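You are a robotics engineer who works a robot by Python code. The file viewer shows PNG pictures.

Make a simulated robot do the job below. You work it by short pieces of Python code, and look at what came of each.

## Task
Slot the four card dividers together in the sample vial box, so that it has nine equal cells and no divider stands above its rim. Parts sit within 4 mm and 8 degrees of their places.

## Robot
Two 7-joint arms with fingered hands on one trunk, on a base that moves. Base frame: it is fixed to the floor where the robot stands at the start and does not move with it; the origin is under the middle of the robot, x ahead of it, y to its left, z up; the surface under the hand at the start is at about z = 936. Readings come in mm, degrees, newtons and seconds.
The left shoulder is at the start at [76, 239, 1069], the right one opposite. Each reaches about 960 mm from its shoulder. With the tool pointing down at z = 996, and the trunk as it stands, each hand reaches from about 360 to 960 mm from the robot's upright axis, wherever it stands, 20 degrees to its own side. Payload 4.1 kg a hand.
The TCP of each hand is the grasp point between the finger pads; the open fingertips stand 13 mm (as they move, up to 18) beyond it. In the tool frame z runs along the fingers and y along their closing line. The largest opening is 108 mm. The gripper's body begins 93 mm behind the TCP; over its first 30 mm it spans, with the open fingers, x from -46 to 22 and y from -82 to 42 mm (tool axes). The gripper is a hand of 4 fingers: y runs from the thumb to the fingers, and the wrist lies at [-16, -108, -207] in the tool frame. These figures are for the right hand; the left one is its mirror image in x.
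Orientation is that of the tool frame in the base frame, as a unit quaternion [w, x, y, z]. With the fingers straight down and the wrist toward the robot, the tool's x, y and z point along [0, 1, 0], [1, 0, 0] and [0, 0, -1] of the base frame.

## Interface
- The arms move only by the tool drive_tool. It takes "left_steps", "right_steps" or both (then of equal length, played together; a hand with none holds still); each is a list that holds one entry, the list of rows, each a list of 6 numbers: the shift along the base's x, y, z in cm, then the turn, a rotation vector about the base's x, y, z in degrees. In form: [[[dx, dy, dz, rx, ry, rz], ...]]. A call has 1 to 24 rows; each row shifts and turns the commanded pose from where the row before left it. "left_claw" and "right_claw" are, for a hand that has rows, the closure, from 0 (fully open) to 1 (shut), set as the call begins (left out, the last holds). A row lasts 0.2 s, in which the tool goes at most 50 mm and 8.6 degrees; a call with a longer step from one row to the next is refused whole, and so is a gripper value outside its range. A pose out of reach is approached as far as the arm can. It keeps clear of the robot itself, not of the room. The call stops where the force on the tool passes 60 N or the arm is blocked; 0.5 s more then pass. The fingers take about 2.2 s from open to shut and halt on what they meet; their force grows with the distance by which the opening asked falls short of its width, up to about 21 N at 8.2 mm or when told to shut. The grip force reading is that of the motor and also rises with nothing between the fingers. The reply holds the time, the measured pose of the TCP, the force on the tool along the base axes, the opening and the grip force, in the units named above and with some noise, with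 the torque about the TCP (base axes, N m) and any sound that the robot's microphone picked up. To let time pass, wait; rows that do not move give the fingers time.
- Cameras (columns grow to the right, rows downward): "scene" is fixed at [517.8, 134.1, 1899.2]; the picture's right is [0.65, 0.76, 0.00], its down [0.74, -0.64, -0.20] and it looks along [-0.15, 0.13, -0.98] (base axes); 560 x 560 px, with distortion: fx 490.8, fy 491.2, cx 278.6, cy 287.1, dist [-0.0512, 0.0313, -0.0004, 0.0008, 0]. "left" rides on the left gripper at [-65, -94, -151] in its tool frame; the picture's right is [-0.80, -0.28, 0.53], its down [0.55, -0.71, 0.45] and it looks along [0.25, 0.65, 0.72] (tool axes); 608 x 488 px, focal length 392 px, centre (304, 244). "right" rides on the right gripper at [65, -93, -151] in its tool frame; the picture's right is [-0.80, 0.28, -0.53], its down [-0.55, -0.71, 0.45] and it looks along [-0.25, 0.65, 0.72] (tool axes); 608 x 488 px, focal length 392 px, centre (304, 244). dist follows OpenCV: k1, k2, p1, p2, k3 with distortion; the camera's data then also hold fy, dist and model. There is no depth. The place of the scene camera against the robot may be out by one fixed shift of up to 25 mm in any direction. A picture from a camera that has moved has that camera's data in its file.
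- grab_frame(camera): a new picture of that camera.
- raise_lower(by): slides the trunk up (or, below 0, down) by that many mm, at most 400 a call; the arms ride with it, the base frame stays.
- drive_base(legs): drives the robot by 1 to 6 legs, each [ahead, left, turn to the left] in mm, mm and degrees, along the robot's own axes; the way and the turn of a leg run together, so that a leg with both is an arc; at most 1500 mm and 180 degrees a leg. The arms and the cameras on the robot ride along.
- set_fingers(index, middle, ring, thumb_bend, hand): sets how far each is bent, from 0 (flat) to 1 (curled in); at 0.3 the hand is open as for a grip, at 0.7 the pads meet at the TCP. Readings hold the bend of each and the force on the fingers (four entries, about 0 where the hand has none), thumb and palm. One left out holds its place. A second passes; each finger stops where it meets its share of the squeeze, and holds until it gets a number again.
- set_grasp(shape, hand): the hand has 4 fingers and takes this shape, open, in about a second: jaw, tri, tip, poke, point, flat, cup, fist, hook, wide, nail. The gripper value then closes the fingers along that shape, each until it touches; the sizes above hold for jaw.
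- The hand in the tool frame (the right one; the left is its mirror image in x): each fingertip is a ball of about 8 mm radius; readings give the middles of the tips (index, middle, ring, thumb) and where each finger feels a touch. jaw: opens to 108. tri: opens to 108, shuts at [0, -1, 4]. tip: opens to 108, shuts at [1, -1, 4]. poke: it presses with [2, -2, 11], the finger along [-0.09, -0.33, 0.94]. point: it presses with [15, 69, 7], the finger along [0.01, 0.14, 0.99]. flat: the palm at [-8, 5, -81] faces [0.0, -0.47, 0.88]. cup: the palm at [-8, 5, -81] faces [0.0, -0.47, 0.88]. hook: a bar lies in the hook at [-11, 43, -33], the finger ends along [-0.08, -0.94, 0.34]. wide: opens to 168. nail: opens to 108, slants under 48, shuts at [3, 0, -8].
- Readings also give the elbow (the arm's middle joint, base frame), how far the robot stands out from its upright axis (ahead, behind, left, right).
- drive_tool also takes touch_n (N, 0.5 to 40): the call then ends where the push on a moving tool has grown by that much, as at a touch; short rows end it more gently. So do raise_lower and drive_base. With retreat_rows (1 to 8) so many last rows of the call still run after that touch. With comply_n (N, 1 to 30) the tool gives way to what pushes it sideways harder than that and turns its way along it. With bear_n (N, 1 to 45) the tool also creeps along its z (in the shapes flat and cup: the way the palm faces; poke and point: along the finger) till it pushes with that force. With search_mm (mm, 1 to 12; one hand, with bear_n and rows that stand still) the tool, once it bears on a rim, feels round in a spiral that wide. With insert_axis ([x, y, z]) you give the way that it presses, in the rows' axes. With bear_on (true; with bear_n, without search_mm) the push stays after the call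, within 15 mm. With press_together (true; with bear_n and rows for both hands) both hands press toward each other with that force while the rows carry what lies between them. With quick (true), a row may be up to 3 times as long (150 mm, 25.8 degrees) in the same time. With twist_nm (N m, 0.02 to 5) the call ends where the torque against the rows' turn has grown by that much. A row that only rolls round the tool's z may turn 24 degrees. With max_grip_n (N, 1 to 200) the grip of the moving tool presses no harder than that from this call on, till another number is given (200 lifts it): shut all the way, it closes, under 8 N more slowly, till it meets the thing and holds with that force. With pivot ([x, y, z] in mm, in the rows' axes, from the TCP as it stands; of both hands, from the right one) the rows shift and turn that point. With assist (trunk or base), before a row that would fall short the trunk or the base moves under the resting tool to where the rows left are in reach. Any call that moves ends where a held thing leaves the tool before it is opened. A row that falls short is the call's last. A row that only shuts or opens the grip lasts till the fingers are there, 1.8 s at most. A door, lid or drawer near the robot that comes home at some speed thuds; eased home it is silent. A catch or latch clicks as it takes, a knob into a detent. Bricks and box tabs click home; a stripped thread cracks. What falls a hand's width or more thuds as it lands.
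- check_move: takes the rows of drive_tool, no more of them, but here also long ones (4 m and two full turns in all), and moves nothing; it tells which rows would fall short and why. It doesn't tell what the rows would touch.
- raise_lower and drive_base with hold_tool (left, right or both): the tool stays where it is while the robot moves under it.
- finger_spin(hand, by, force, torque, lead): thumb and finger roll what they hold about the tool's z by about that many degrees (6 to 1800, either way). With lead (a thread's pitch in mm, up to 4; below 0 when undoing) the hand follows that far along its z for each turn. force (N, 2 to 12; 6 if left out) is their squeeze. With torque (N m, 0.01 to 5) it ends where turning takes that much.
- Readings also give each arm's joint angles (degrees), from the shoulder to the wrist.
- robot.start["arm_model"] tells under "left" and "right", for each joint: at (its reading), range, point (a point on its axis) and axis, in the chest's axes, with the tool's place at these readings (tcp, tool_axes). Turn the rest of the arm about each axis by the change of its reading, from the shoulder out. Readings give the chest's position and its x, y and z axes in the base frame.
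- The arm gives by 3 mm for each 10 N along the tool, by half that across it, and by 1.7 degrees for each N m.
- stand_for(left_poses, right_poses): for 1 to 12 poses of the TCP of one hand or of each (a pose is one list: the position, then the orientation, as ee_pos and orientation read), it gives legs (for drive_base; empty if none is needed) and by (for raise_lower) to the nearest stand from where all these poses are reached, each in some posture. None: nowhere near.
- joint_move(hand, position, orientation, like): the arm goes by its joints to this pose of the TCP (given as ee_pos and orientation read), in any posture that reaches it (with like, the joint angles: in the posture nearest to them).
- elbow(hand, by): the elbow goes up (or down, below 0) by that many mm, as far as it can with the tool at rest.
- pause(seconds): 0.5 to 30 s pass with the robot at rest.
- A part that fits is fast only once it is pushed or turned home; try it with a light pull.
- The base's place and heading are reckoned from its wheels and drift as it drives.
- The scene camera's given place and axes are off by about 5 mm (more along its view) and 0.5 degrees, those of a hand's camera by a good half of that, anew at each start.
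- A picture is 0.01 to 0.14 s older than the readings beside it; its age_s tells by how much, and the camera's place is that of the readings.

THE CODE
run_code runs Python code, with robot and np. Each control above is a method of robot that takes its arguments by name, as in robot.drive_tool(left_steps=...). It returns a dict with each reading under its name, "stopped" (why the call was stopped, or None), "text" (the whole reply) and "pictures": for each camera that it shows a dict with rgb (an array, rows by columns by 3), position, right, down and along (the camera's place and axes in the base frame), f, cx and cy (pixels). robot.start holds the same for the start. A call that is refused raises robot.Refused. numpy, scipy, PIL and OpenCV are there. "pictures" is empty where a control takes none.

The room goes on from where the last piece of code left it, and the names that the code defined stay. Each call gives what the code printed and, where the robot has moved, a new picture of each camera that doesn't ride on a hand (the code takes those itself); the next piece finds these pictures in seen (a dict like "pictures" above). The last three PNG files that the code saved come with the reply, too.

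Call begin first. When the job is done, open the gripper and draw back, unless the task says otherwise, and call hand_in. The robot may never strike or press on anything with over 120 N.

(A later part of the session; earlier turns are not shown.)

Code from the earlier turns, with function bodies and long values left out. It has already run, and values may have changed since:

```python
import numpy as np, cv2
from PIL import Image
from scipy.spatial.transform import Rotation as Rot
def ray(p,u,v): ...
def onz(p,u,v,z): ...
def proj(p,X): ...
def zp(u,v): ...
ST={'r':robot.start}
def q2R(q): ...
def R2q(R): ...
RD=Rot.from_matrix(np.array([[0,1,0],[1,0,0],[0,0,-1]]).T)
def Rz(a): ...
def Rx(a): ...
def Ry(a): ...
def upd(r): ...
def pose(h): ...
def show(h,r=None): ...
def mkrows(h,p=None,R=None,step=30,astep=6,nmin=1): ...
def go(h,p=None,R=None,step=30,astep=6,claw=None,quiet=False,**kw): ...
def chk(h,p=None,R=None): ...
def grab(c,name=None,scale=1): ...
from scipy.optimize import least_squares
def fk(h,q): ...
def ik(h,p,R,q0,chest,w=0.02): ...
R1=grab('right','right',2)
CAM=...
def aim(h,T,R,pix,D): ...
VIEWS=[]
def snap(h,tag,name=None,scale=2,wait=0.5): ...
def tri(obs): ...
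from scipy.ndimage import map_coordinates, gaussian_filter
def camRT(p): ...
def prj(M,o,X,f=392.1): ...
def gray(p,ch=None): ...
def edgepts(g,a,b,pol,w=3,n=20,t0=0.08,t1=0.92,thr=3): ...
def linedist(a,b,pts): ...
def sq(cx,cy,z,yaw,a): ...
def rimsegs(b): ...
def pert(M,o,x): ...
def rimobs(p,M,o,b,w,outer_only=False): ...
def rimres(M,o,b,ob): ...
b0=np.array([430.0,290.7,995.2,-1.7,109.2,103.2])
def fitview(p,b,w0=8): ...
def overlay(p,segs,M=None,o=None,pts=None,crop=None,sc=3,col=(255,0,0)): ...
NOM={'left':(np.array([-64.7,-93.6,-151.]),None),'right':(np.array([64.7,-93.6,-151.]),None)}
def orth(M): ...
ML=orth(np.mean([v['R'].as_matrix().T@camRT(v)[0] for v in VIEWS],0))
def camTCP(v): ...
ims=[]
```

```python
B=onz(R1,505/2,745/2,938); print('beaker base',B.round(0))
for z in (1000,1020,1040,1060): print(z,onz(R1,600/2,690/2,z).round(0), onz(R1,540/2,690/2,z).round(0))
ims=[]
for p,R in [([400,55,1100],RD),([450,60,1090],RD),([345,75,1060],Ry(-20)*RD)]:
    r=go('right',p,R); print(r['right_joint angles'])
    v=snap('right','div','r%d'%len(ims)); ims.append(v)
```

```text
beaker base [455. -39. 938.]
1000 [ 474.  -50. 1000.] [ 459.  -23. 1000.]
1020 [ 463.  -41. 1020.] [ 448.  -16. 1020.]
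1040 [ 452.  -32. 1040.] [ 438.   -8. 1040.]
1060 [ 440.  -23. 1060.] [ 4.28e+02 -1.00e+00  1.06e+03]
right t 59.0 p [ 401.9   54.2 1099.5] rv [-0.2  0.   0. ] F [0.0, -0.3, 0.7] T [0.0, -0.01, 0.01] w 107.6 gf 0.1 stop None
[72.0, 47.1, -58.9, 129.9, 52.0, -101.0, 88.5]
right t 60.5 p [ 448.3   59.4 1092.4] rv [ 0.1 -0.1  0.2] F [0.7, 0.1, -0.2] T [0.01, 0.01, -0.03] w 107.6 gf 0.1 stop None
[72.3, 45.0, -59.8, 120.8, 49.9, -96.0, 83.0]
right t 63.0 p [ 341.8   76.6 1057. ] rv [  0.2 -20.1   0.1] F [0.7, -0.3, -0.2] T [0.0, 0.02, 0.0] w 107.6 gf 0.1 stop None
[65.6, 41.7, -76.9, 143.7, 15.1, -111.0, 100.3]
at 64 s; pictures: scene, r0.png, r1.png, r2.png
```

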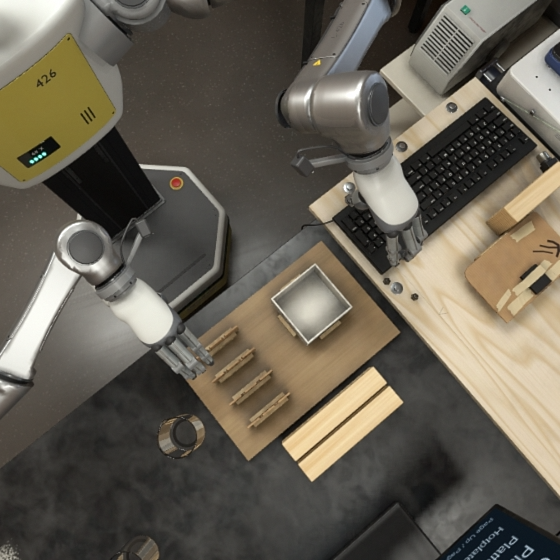

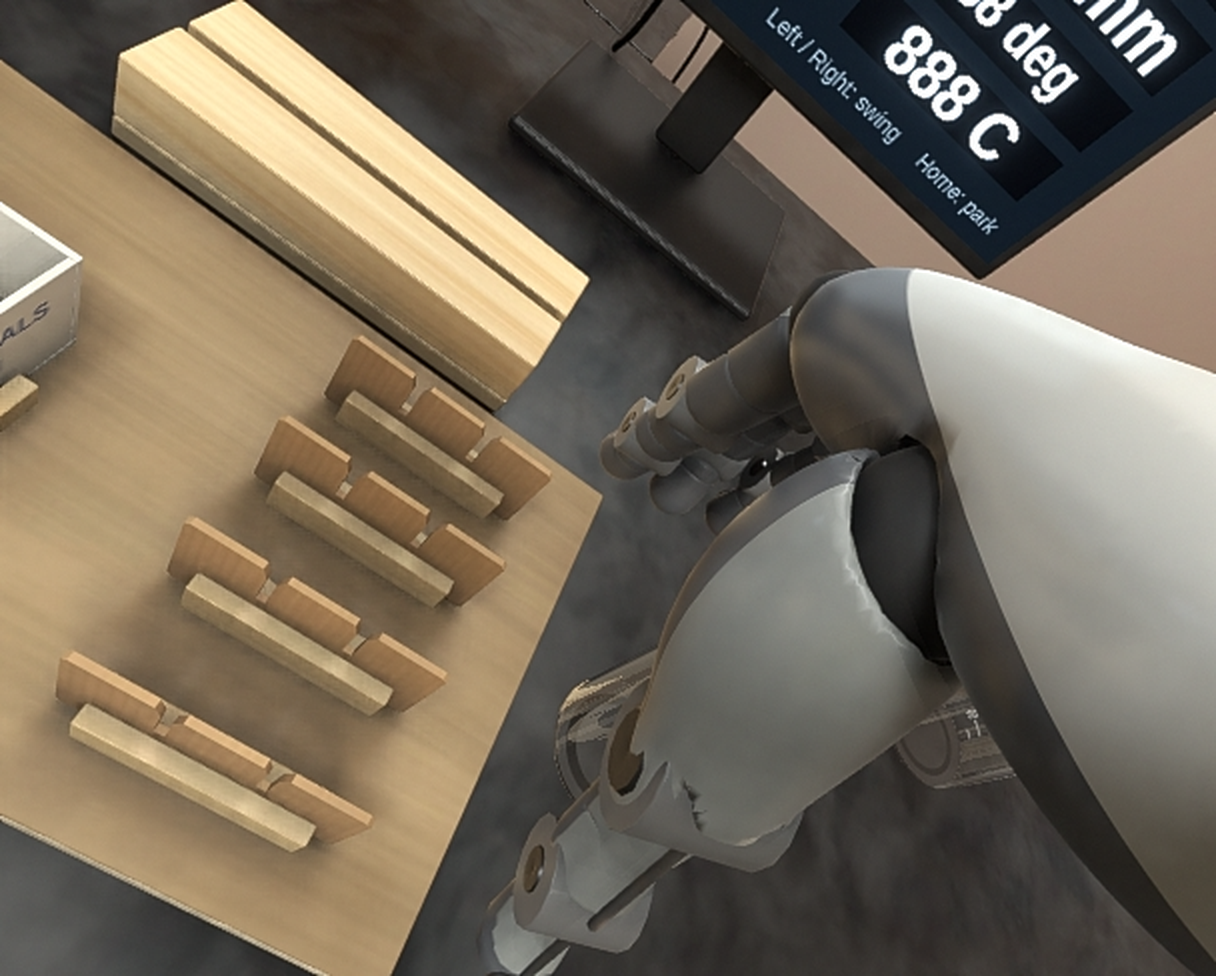

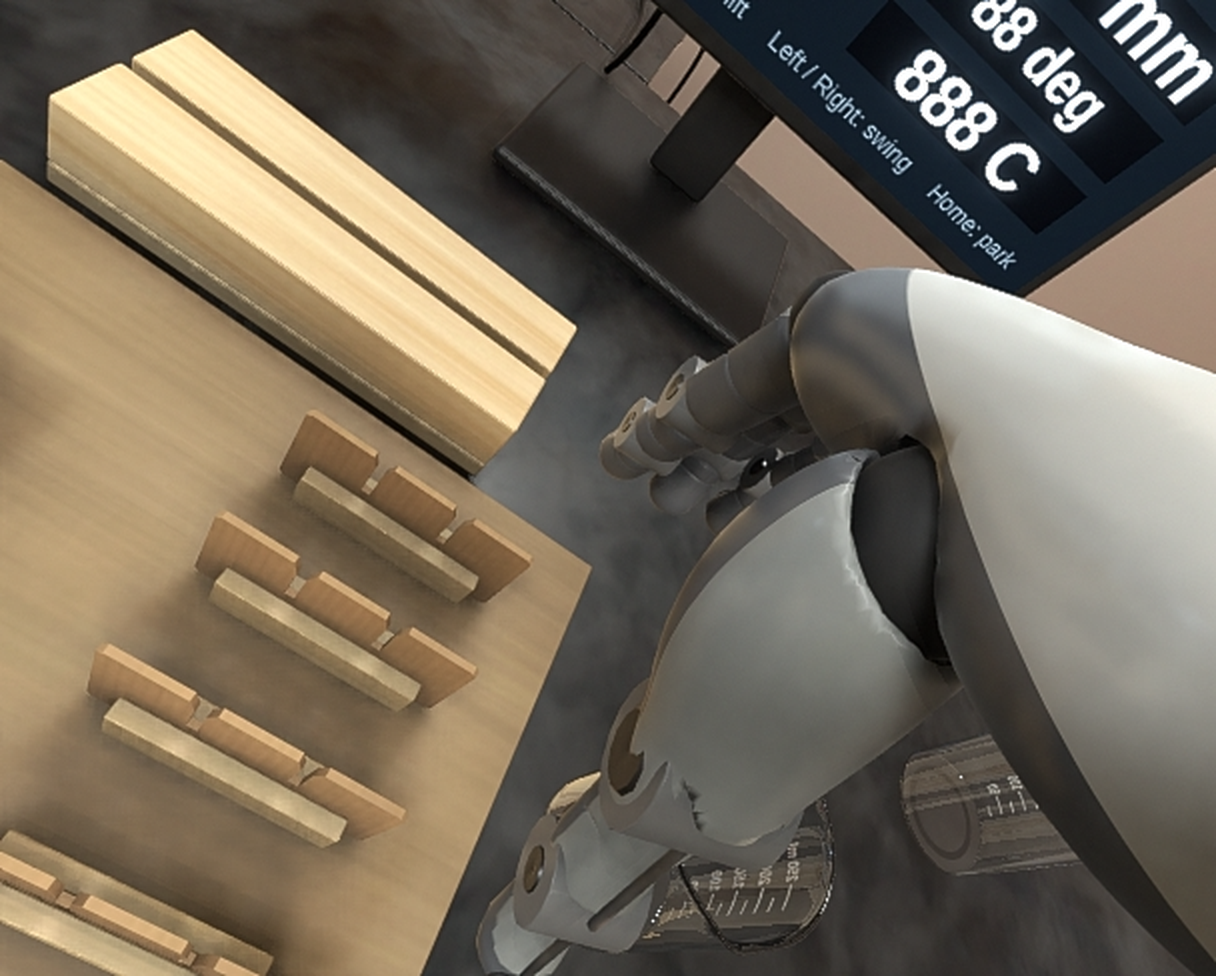

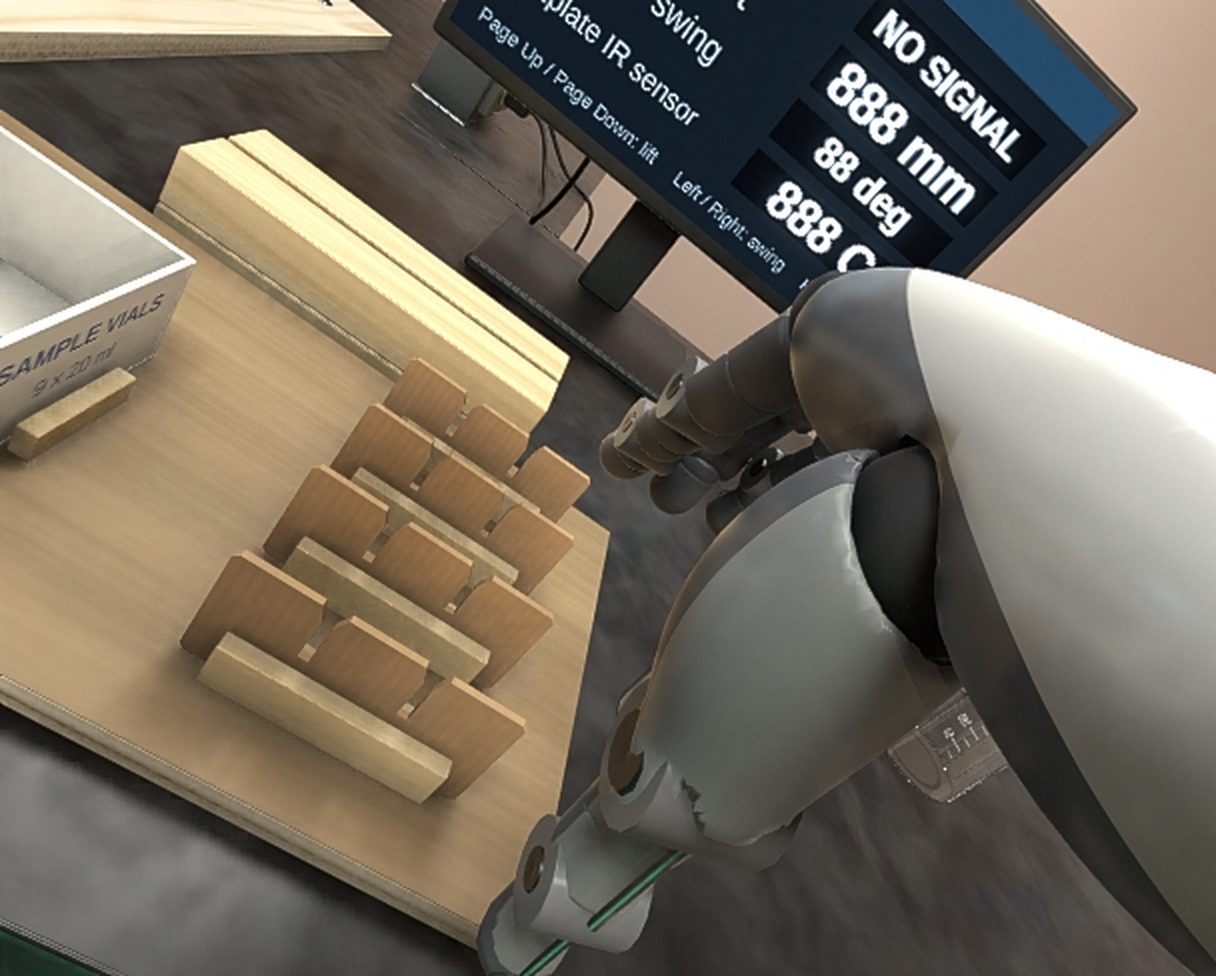

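```python
r0,r1,r2=VIEWS[-3:]
def t2(*o): 
    X,e=tri([(p,u/2-.5,v/2-.5) for p,u,v in o]); print(X.round(1),e); return X
print('top left ends'); t2((r0,70,655),(r2,241,553)); t2((r0,191,519),(r1,103,647),(r2,319,467)); t2((r0,286,418),(r1,222,514),(r2,374,405)); t2((r0,360,338),(r1,314,412),(r2,415,359))
print('top right ends'); t2((r0,371,821),(r2,525,723)); t2((r0,445,677),(r1,404,815),(r2,553,619)); t2((r0,505,566),(r1,477,674),(r2,574,538)); t2((r0,551,476),(r1,532,561),(r2,590,480))
print('bottom'); t2((r0,55,697),(r2,180,645)); t2((r0,167,571),(r1,87,690),(r2,262,548)); t2((r0,328,846),(r2,450,799)); t2((r0,398,712),(r1,354,841),(r2,488,688))
print('board corner'); t2((r0,602,494),(r1,589,569),(r2,609,534))
Image.fromarray(r2['rgb'][255:415,80:280]).resize((1400,1120),Image.BICUBIC).save('z.png')
```

```text
top left ends
[371.6 159.1 996.1] [[-0.0, -0.0], [0.0, 0.0]]
[426.2 158.7 993. ] [[1.5, -1.5], [-0.5, 2.1], [-1.1, -0.3]]
[478.5 157.2 992.9] [[0.6, -1.6], [-0.2, 1.7], [-0.4, 0.1]]
[531.9 155.8 992. ] [[0.5, -1.7], [-0.6, 1.4], [-0.0, 0.4]]
top right ends
[368.8  62.9 996.8] [[-0.4, -0.4], [0.5, 0.4]]
[423.5  60.4 992.6] [[1.2, -1.9], [-0.4, 2.3], [-0.8, 0.1]]
[474.3  59.2 994.9] [[0.6, -1.9], [-0.9, 1.4], [0.2, 0.7]]
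[526.7  57.7 994.2] [[0.9, -1.6], [-0.7, 1.5], [-0.3, 0.3]]
bottom
[369.8 160.5 953. ] [[0.6, 0.4], [-0.6, -0.4]]
[425.1 160.2 948.9] [[1.4, -1.9], [-0.7, 2.2], [-0.9, 0.0]]
[366.5  62.9 952.8] [[-0.7, -0.6], [0.7, 0.6]]
[420.6  61.4 949.5] [[0.9, -1.7], [-0.0, 2.2], [-0.9, -0.0]]
board corner
[574.8  16.7 946.9] [[0.3, -0.1], [0.4, 0.6], [-0.6, -0.3]]
at 64 s; pictures: z.png
```

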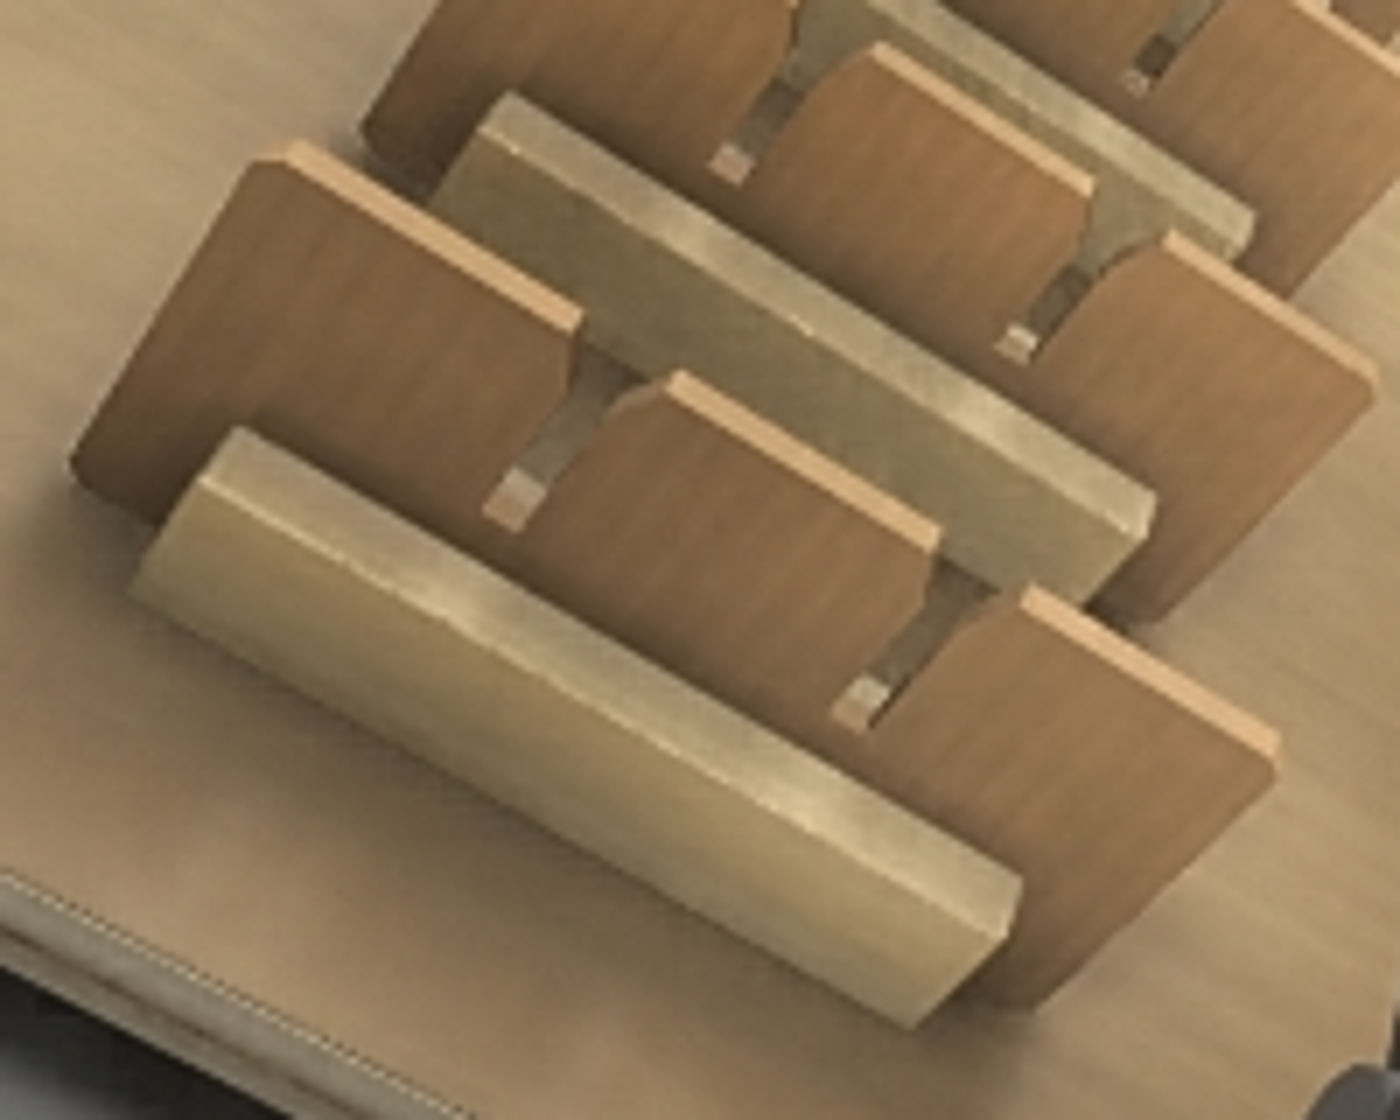

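```python
def rectify(p,O,ex,ey,rx,ry,s=10,M=None,o=None,grid=10):
    if M is None: M,o=camRT(p)
    xs=np.arange(rx[0],rx[1],1/s); ys=np.arange(ry[0],ry[1],1/s)
    X=np.array(O)+xs[None,:,None]*np.array(ex)+ys[:,None,None]*np.array(ey)
    uv=prj(M,o,X.reshape(-1,3)).reshape(len(ys),len(xs),2).astype(np.float32)
    im=cv2.remap(p['rgb'],uv[...,0],uv[...,1],cv2.INTER_CUBIC)
    im=(255*(im/255.)**0.8).astype(np.uint8)
    if grid:
        for x in np.arange(np.ceil(rx[0]/grid)*grid,rx[1],grid):
            u=int((x-rx[0])*s); cv2.line(im,(u,0),(u,12),(0,255,255),1); cv2.putText(im,'%d'%x,(u+2,24),0,0.45,(0,255,255),1)
            for y in np.arange(np.ceil(ry[0]/grid)*grid,ry[1],grid): cv2.circle(im,(u,int((y-ry[0])*s)),1,(0,255,255),-1)
        for y in np.arange(np.ceil(ry[0]/grid)*grid,ry[1],grid):
            v=int((y-ry[0])*s); cv2.line(im,(0,v),(12,v),(0,255,255),1); cv2.putText(im,'%d'%y,(14,v+4),0,0.45,(0,255,255),1)
    return im
ex=Rz(-1.7).apply([0,-1,0])
a=rectify(r2,[370.3,111,993],ex,[0,0,-1],(-60,60),(-10,52),s=12)
Image.fromarray(a).save('z.png')
a=rectify(r0,[450,111,993],[0,-1,0],[-1,0,0],(-70,70),(-100,100),s=6)
Image.fromarray(a).save('z2.png')
```

```text
at 64 s; pictures: z.png, z2.png
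```

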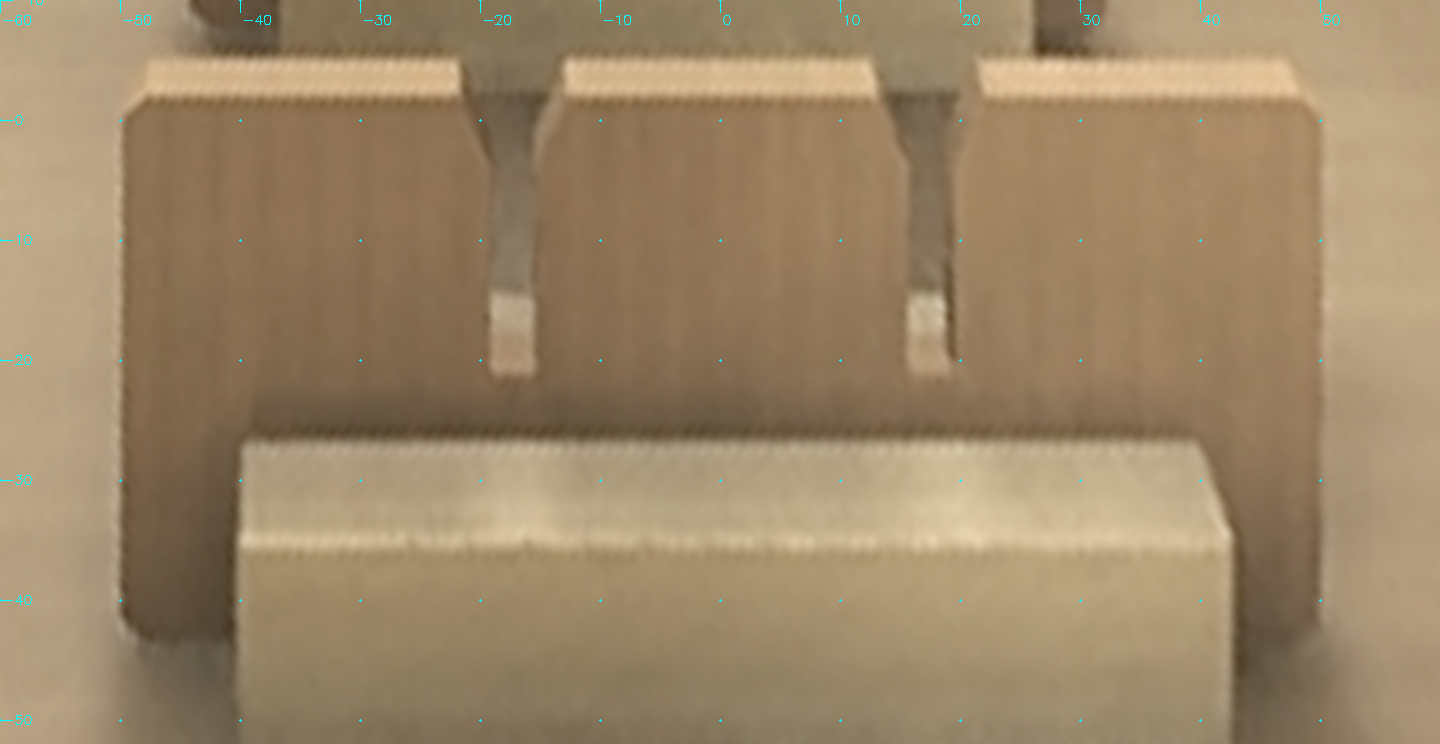

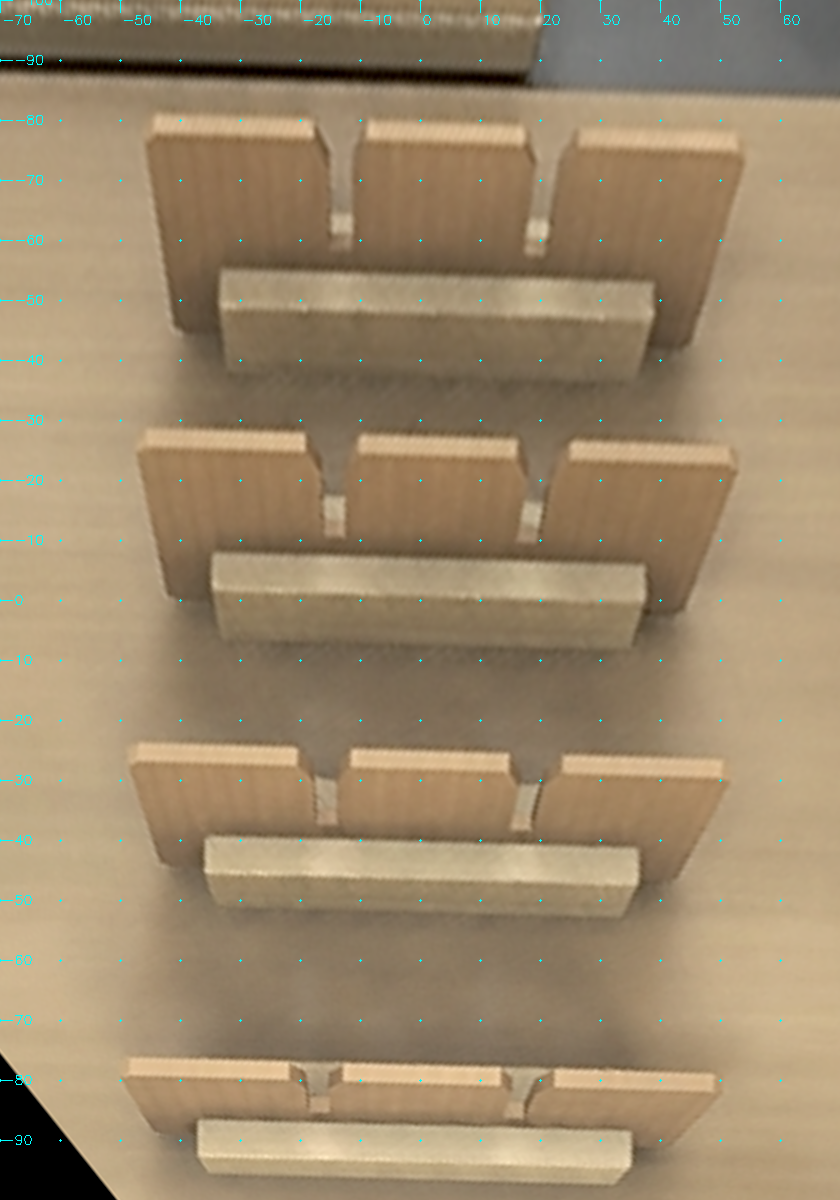

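```python
r=go('right',[420,90,1110],RD)
Z6=[0.0]*6
def claw(h,c,n=1,**kw):
    r=upd(robot.drive_tool(**{h+'_steps':[[Z6]*n],h+'_claw':c},**kw)); return r
def fing(h,r=None):
    r=r or ST['r']; print(h,r[h+'_shape'],'w',r[h+'_grip_width'],'gf',r[h+'_gripper_force'],'tips',r[h+'_fingertips'],'bend',r[h+'_bend'],'ff',r[h+'_finger forces'])
r=upd(robot.set_grasp(shape='tri',hand='right')); fing('right')
ims=[]
for c in (0.5,0.7,0.8,0.9,1.0):
    r=claw('right',c,1); r=upd(robot.pause(seconds=0.5)); print(c); fing('right')
    if c in(0.7,1.0): ims.append(grab('right')['rgb'])
r=upd(robot.set_grasp(shape='tip',hand='right')); fing('right')
for c in (0.7,0.9,1.0):
    r=claw('right',c,1); r=upd(robot.pause(seconds=0.5)); print(c); fing('right')
    if c in(0.7,1.0): ims.append(grab('right')['rgb'])
Image.fromarray(np.vstack([np.hstack(ims[:2]),np.hstack(ims[2:])])).save('m.png')
```

```text
right t 64.9 p [ 422.3   87.5 1111.6] rv [-0.2  0.2 -0.3] F [-0.3, 0.2, 0.1] T [0.0, -0.01, 0.0] w 107.7 gf 0.1 stop None
right tri w 105.5 gf 0.1 tips [[9.5, 60.3, 4.3], [-10.2, 62.5, 3.9], [-26.4, -7.4, -53.8], [-7.8, -61.3, 2.6]] bend [0.3, 0.3, 0.92, 0.31] ff [0.0, 0.1, 0.0, 0.0, 0.1, 0.0]
0.5
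right tri w 53.2 gf 0.0 tips [[9.6, 33.6, 4.2], [-10.1, 33.9, 3.8], [-27.2, -8.1, -60.4], [-2.3, -35.7, 3.0]] bend [0.5, 0.5, 0.95, 0.51] ff [0.0, 0.0, 0.0, 0.0, 0.1, 0.0]
0.7
right tri w 33.4 gf 0.1 tips [[9.4, 23.9, 3.7], [-9.0, 23.9, 3.7], [-27.2, -8.1, -60.4], [-1.8, -24.1, 2.7]] bend [0.58, 0.58, 0.95, 0.57] ff [0.0, 0.0, 0.1, 0.0, 0.0, 0.1]
0.8
right tri w 24.1 gf 0.1 tips [[8.8, 19.1, 4.3], [-9.7, 19.1, 3.9], [-27.2, -8.1, -60.4], [-1.2, -19.1, 3.2]] bend [0.62, 0.62, 0.95, 0.61] ff [0.0, 0.0, 0.1, 0.0, 0.0, 0.0]
0.9
right tri w 10.6 gf 0.1 tips [[8.6, 12.7, 4.1], [-9.6, 12.6, 4.0], [-27.1, -7.7, -58.6], [0.2, -14.4, 3.2]] bend [0.66, 0.66, 0.95, 0.67] ff [0.1, 0.0, 0.0, 0.0, 0.0, 0.0]
1.0
right tri w 0.0 gf 21.2 tips [[9.8, 6.0, 4.9], [-9.4, 1.1, 3.1], [-26.8, -6.6, -65.9], [1.8, -2.2, 2.8]] bend [0.7, 0.72, 0.99, 0.7] ff [0.0, 0.0, 0.0, 0.0, 0.0, 0.0]
right tip w 100.8 gf 0.1 tips [[2.6, 59.8, 3.7], [-10.6, -5.7, -50.3], [-27.1, -7.5, -59.9], [-6.8, -56.4, 2.6]] bend [0.32, 0.93, 0.95, 0.3] ff [0.1, 0.0, 0.0, 0.1, 0.0, 0.1]
0.7
right tip w 28.8 gf 0.1 tips [[0.2, 23.2, 4.8], [-9.5, -4.5, -51.3], [-26.7, -7.8, -58.9], [-1.9, -25.1, 4.2]] bend [0.58, 0.93, 0.95, 0.59] ff [0.0, 0.0, 0.0, 0.0, 0.0, 0.0]
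0.9
right tip w 9.7 gf 0.0 tips [[1.7, 12.2, 4.2], [-9.5, -4.5, -51.3], [-26.3, -8.7, -59.1], [0.1, -14.1, 4.1]] bend [0.65, 0.93, 0.95, 0.67] ff [0.0, 0.0, 0.0, 0.1, 0.1, 0.0]
1.0
right tip w 0.0 gf 20.6 tips [[1.0, 6.9, 3.7], [-9.3, -4.5, -57.0], [-27.1, -7.8, -64.8], [1.7, -3.8, 3.2]] bend [0.7, 0.96, 0.98, 0.7] ff [0.1, 0.1, 0.1, 0.1, 0.0, 0.0]
at 82 s; pictures: scene, m.png
```

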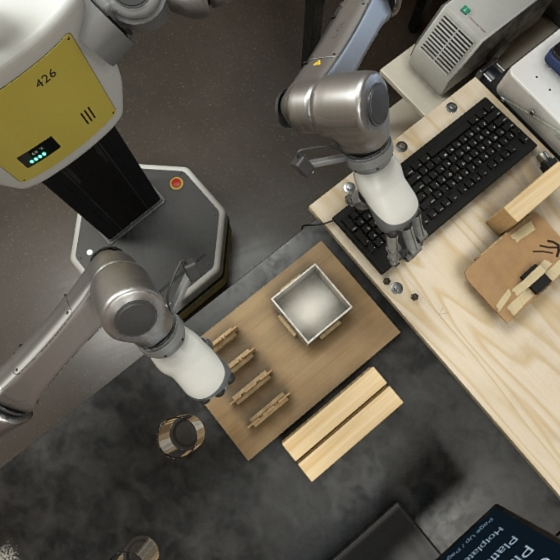

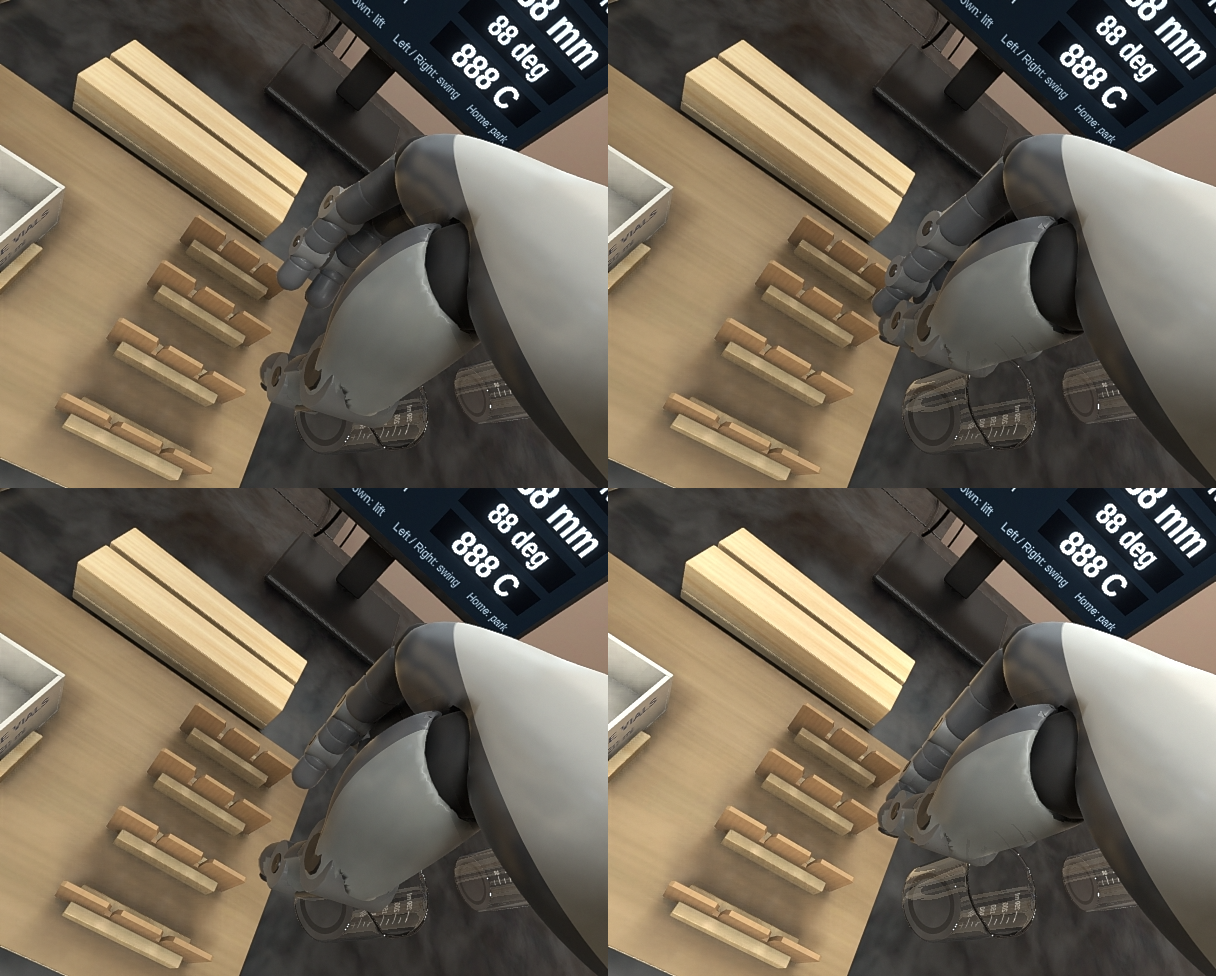

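```python
r=upd(robot.set_grasp(shape='tri',hand='right')); r=claw('right',0.9); r=upd(robot.pause(seconds=0.5)); fing('right')
r=upd(robot.set_grasp(shape='tri',hand='left')); r=claw('left',0.8)
r=go('right',[430,90,1150],RD)
# left camera looking along -y, nearly level
def lookR(h,dirw,pix,roll):
    c,M=CAM[h]; d=M@np.array([(pix[0]-304)/392,(pix[1]-244)/392,1]); d/=np.linalg.norm(d)
    dirw=np.array(dirw,float); dirw/=np.linalg.norm(dirw)
    d0=RD.apply(d); az=np.degrees(np.arctan2(dirw[1],dirw[0])-np.arctan2(d0[1],d0[0]))
    R=Rz(az)*RD; d1=R.apply(d); ax=np.cross(d1,dirw); ang=np.arctan2(np.linalg.norm(ax),d1@dirw)
    R=Rot.from_rotvec(ax/max(np.linalg.norm(ax),1e-9)*ang)*R
    return Rot.from_rotvec(dirw*np.radians(roll))*R
def plan_look(h,T,dirw,pix,D,roll=0):
    R=lookR(h,dirw,pix,roll); p=aim(h,T,R,pix,D)
    ch=np.array(ST['r']['chest position']); q,e=ik(h,p,R,ST['r'][h+'_joint angles'],ch)
    print(p.round(0),(R*RD.inv()).as_rotvec(degrees=True).round(0),q.round(0),round(e,1),'elbow',(fk(h,q)[2][3]+ch).round(0),'wrist',(fk(h,q)[2][5]+ch).round(0)); return p,R
for roll in(-30,0,30): plan_look('left',[430,90,1170],[0,-1,-0.15],(440,200),330,roll)
```

```text
right tri w 9.2 gf 0.1 tips [[8.6, 13.7, 3.5], [-10.1, 12.4, 5.2], [-27.1, -8.9, -60.0], [0.2, -14.6, 2.5]] bend [0.66, 0.66, 0.95, 0.66] ff [0.0, 0.1, 0.0, 0.0, 0.0, 0.0]
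right t 90.1 p [ 429.3   90.5 1148.9] rv [-0.1  0.2  0.2] F [0.4, -1.2, -1.0] T [0.01, 0.01, 0.05] w 9.2 gf 0.0 stop None
[ 485.  256. 1135.] [-53.  -9. -61.] [ 48.  34.  -7.  84. 110. -78. -13.] 0.0 elbow [ 193.  541. 1069.] wrist [ 505.  480. 1200.]
[ 508.  250. 1171.] [-37. -32. -77.] [ 51.  33.  -3.  84. 108. -79. -38.] 0.0 elbow [ 208.  527. 1083.] wrist [ 509.  474. 1241.]
[ 509.  244. 1212.] [-18. -55. -92.] [ 52.  31.   0.  90. 108. -79. -62.] 0.0 elbow [ 212.  521. 1085.] wrist [ 491.  468. 1278.]
at 90 s; pictures: scene
```

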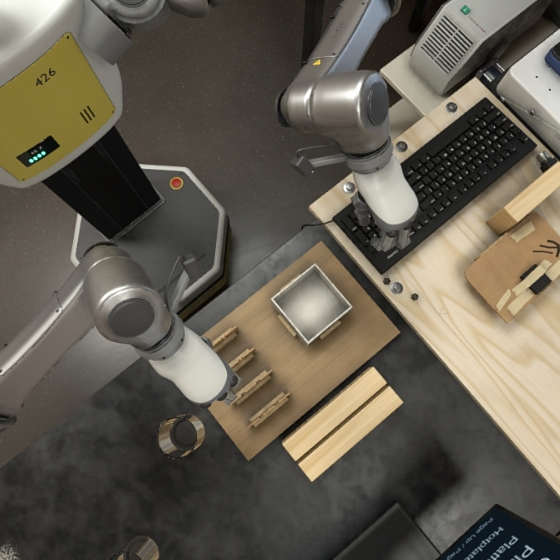

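```python
p,R=plan_look('left',[430,90,1170],[0,-1,-0.2],(440,220),330,-10)
chk('left',p,R)
r=go('left',p,R); print(r['left_joint angles'],r['left_elbow'])
v=snap('left','side','left')
pr,Rr=pose('right')
a=rectify(v,pr,Rr.apply([0,1,0]),Rr.apply([0,0,1]),(-70,70),(-90,30),s=8); Image.fromarray(a).save('z.png'); fing('right')
```

```text
[ 501.  248. 1175.] [-42. -25. -74.] [ 52.  33.  -4.  84. 109. -79. -30.] 0.0 elbow [ 210.  528. 1088.] wrist [ 510.  471. 1245.]
every row is in reach
left fingertips at the last pose, as now bent (base frame): [[496.0, 231.0, 1186.0], [515.0, 232.0, 1182.0], [531.0, 298.0, 1205.0], [497.0, 258.0, 1159.0]]
left t 93.7 p [ 500.2  244.8 1172.8] rv [-42.  -25.3 -73.5] F [-0.5, 0.1, -0.4] T [0.01, 0.03, 0.03] w 22.0 gf 0.1 stop None
[55.6, 44.9, -20.9, 84.1, 124.7, -66.3, -36.2] [196.7, 580.8, 1135.0]
right tri w 9.2 gf 0.0 tips [[8.6, 13.7, 3.5], [-10.1, 12.4, 5.2], [-27.1, -8.9, -60.0], [0.2, -14.6, 2.5]] bend [0.66, 0.66, 0.95, 0.66] ff [0.0, 0.0, 0.0, 0.1, 0.0, 0.0]
at 94 s; pictures: scene, left.png, z.png
```

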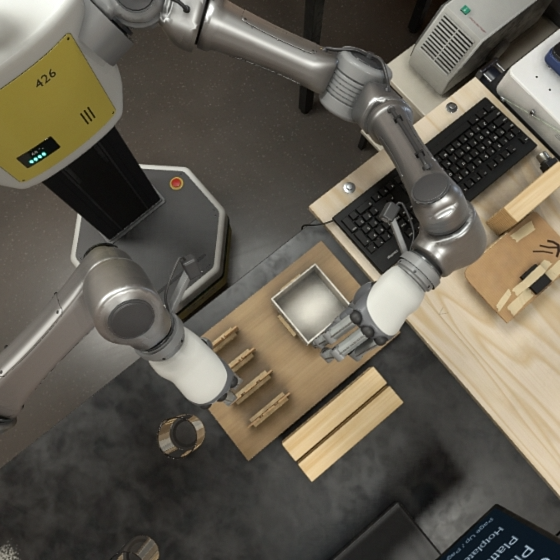

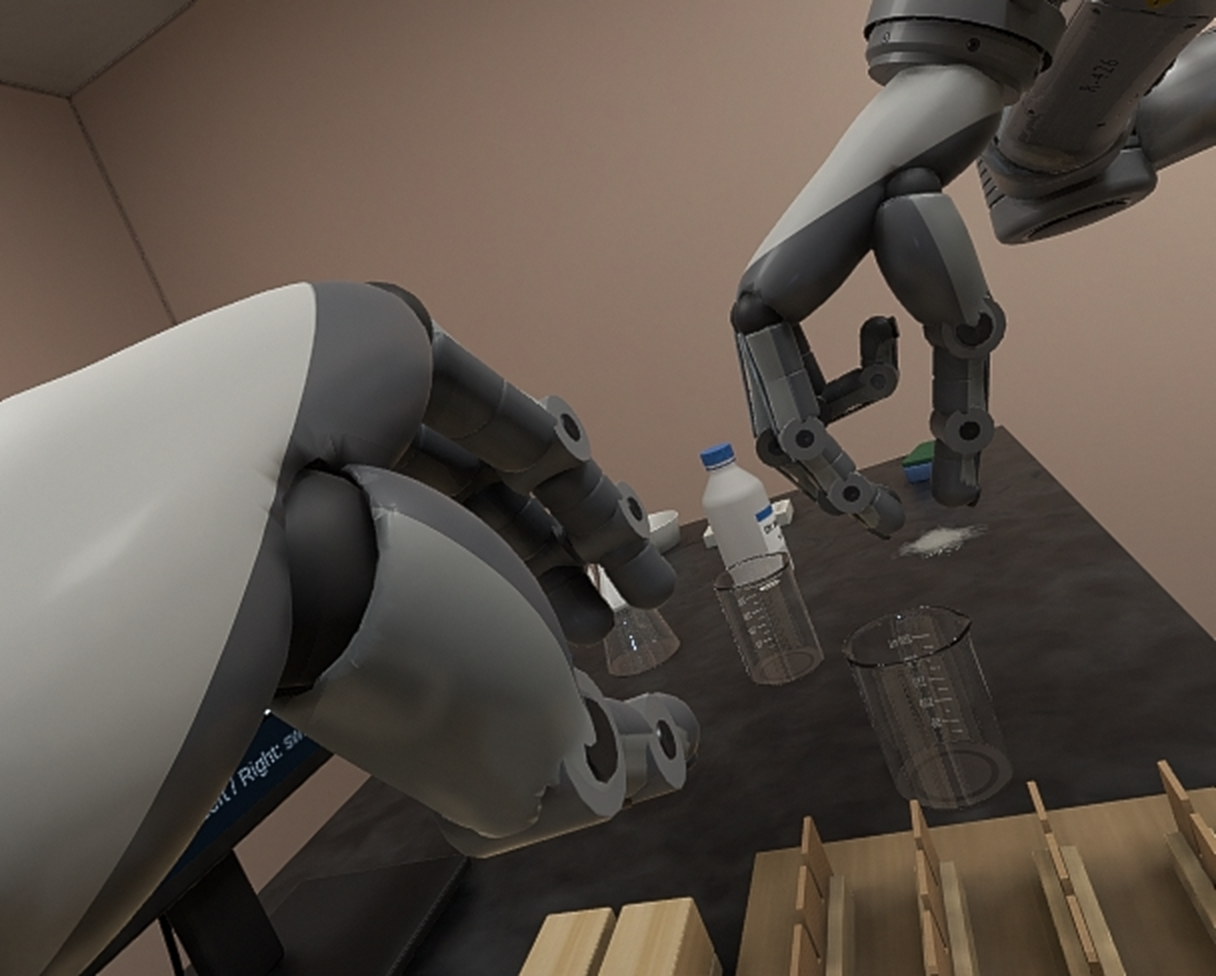

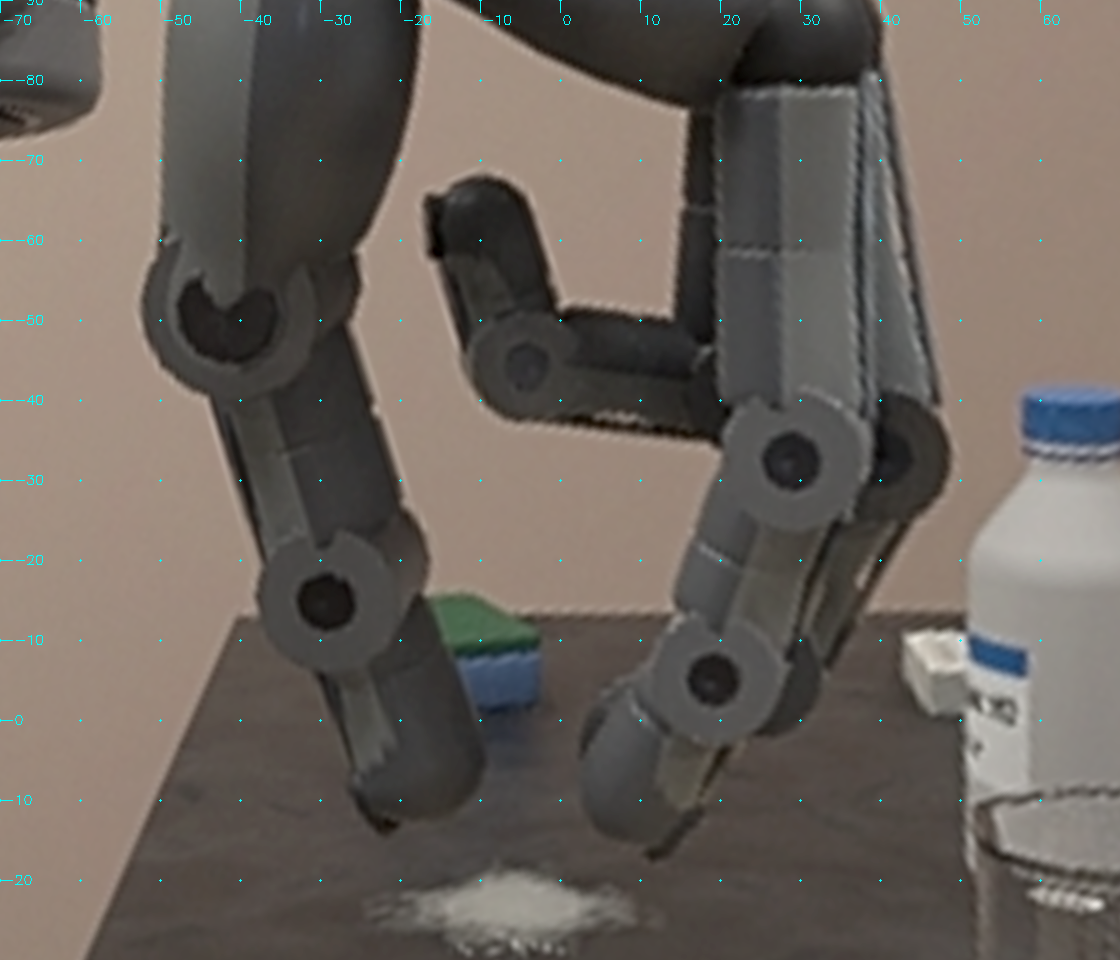

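```python
CL,CH,CT=100.0,45.0,3.0
def cardpoly(L=None,H=None,sp=17.3,sw=3.9,mw=8.5,md=5.0,sd=23.2,c=2.0):
    L=L or CL; H=H or CH; h=H/2; l=L/2
    P=[(-l,-h+c),(-l+c,-h),(l-c,-h),(l,-h+c),(l,h-c),(l-c,h)]
    for s in(sp,-sp): P+=[(s+mw/2,h),(s+sw/2,h-md),(s+sw/2,h-sd),(s-sw/2,h-sd),(s-sw/2,h-md),(s-mw/2,h)]
    P+=[(-l+c,h),(-l,h-c)]
    return np.array(P)
# card frame: x = normal, y = length, z = toward the slotted edge; origin at the centre
def cardsegs(c,R,o,poly=None,minlen=4,all_=False):
    P=cardpoly() if poly is None else poly; oc=R.inv().apply(o-c); out=[]
    for i in range(len(P)):
        a,b=P[i],P[(i+1)%len(P)]; d=b-a; ln=np.linalg.norm(d)
        if ln<minlen and not all_: continue
        n=np.array([d[1],-d[0]])/ln; sidevis=(oc[1:]-(a+b)/2)@n>0
        for s in(1,-1):
            facevis=s*oc[0]>CT/2
            if not(facevis or sidevis): continue
            out.append((i,s,facevis and sidevis))
    return out
def seg3(c,R,i,s,poly=None):
    P=cardpoly() if poly is None else poly; a,b=P[i],P[(i+1)%len(P)]
    return c+R.apply([[s*CT/2,*a],[s*CT/2,*b]])
def cardlines(c,R,o): return [seg3(c,R,i,s) for i,s,_ in cardsegs(c,R,o,all_=True)]
def cgrad_pts(img,a,b,w,n,thr=4,okf=None):
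    d=(b-a)/np.linalg.norm(b-a); nn=np.array([-d[1],d[0]]); out=[]; s=np.arange(-w-1,w+1.01,0.25)
    for t in (np.arange(n)+0.5)/n*0.84+0.08:
        c=a+(b-a)*t
        if not(4<c[0]<603 and 4<c[1]<483): continue
        if okf is not None and not okf(t,c): continue
        pr=np.mean([[map_coordinates(img[...,k],[c[1]+s*nn[1]+j*d[1],c[0]+s*nn[0]+j*d[0]],order=1,mode='nearest') for k in range(3)] for j in(-1,0,1)],0)
        gr=np.sqrt((np.gradient(gaussian_filter(pr,(0,1.5)),0.25,axis=1)**2).mean(0))
        pk=[i for i in range(4,len(s)-4) if gr[i]>=gr[i-1] and gr[i]>gr[i+1] and gr[i]>thr]
        if not pk: continue
        i=max(pk,key=lambda i:gr[i]*np.exp(-0.5*(s[i]/w)**2*1.5))
        den=gr[i-1]-2*gr[i]+gr[i+1]; off=0.5*(gr[i-1]-gr[i+1])/den if den else 0
        out.append(c+nn*(s[i]+off*0.25))
    return np.array(out).reshape(-1,2)
def applyx(c,R,x): return c+x[:3],Rot.from_rotvec(x[3:6],degrees=True)*R
def fitcard(views,c,R,ws=(3,2,1.5),prior=(3,3,3,3,3,3),ok=None,verbose=True):
    """views: list of (pic,M,o); ok(k,X3,uv)->bool"""
    c=np.array(c,float); x=np.zeros(6)
    imgs=[gaussian_filter(255*(p['rgb']/255.)**0.8,(0.5,0.5,0)) for p,_,_ in views]
    for w in ws:
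        cc,RR=applyx(c,R,x); obs=[]
        for k,(p,M,o) in enumerate(views):
            for i,s,cr in cardsegs(cc,RR,o):
                A,B=seg3(cc,RR,i,s); a,b=prj(M,o,[A,B]); ln=np.linalg.norm(b-a)
                if ln<6: continue
                f=(lambda t,uv:ok(k,A+(B-A)*t,uv)) if ok else None
                pts=cgrad_pts(imgs[k],a,b,w,max(2,int(ln/4)),okf=f)
                if len(pts): obs.append((k,i,s,pts))
        def res(x):
            cc,RR=applyx(c,R,x)
            return np.r_[np.concatenate([linedist(*prj(views[k][1],views[k][2],seg3(cc,RR,i,s)),pts) for k,i,s,pts in obs]),x/np.array(prior)]
        so=least_squares(res,x,loss='cauchy',f_scale=0.35*max(1,w/1.5)); x=so.x
    cc,RR=applyx(c,R,x); e=so.fun[:-6]
    if verbose: print('card',cc.round(2),RR.as_rotvec(degrees=True).round(2),'n',len(e),'med',np.median(abs(e)).round(2),'inl',(abs(e)<0.6).mean().round(2))
    return cc,RR,obs
def cardov(view,c,R,obs=None,k=0,sc=4,pad=25,extra=[]):
    p,M,o=view; L=cardlines(c,R,o); uv=prj(M,o,np.vstack(L))
    x0,y0=np.maximum(uv.min(0)-pad,0).astype(int); x1,y1=np.minimum(uv.max(0)+pad,[608,488]).astype(int)
    pts=np.vstack([q[3] for q in obs if q[0]==k]+[np.zeros((0,2))]) if obs else None
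    return overlay(p,L+list(extra),M,o,pts,(x0,y0,x1,y1),sc)
def mosaic(ims,name='m.png'):
    H=max(i.shape[0] for i in ims); Image.fromarray(np.hstack([np.pad(i,((0,H-i.shape[0]),(0,4),(0,0))) for i in ims])).save(name)
def vw(p): return (p,*camRT(p))
okh=lambda k,X,uv: X[2]>968 or abs(X[1]-110)>44
CARD={}
for n,(x,y) in {'d1':(371.5,111),'d2':(424.5,109.6),'d3':(476.5,108.2),'d4':(529,106.8)}.items():
    ims=[]
    for p in (r0,r1,r2):
        if n=='d1' and p is r1: continue
        if n!='d1' and p is r2: continue
        c,R,ob=fitcard([vw(p)],[x,y,971.5],Rz(-1.7),ws=(4,3,2,1.5),ok=okh,prior=(1,1,0.1,.3,.3,1)); ims.append(cardov(vw(p),c,R,ob)); CARD[n]=(c,R)
    if n=='d1': mosaic(ims)
    if n=='d3': mosaic(ims,'m2.png')
```

```text
card [370.38 110.98 971.5 ] [-0.   1.  -1.6] n 86 med 0.08 inl 0.98
card [371.61 110.87 972.72] [ 0.07 -0.01 -1.7 ] n 127 med 0.07 inl 0.91
card [422.89 109.53 971.51] [-0.    0.04 -1.67] n 80 med 0.06 inl 0.9
card [425.31 109.94 971.5 ] [-0.01  1.16 -1.6 ] n 86 med 0.06 inl 0.98
card [475.03 108.36 971.5 ] [ 0.    0.02 -1.73] n 79 med 0.06 inl 0.95
card [477.96 108.45 971.51] [-0.    0.03 -1.67] n 80 med 0.05 inl 0.89
card [527.07 106.91 971.51] [ 0.01  0.02 -1.8 ] n 76 med 0.05 inl 1.0
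card [530.12 107.31 971.51] [-0.01  0.04 -1.73] n 82 med 0.07 inl 1.0
at 94 s; pictures: m.png, m2.png
```

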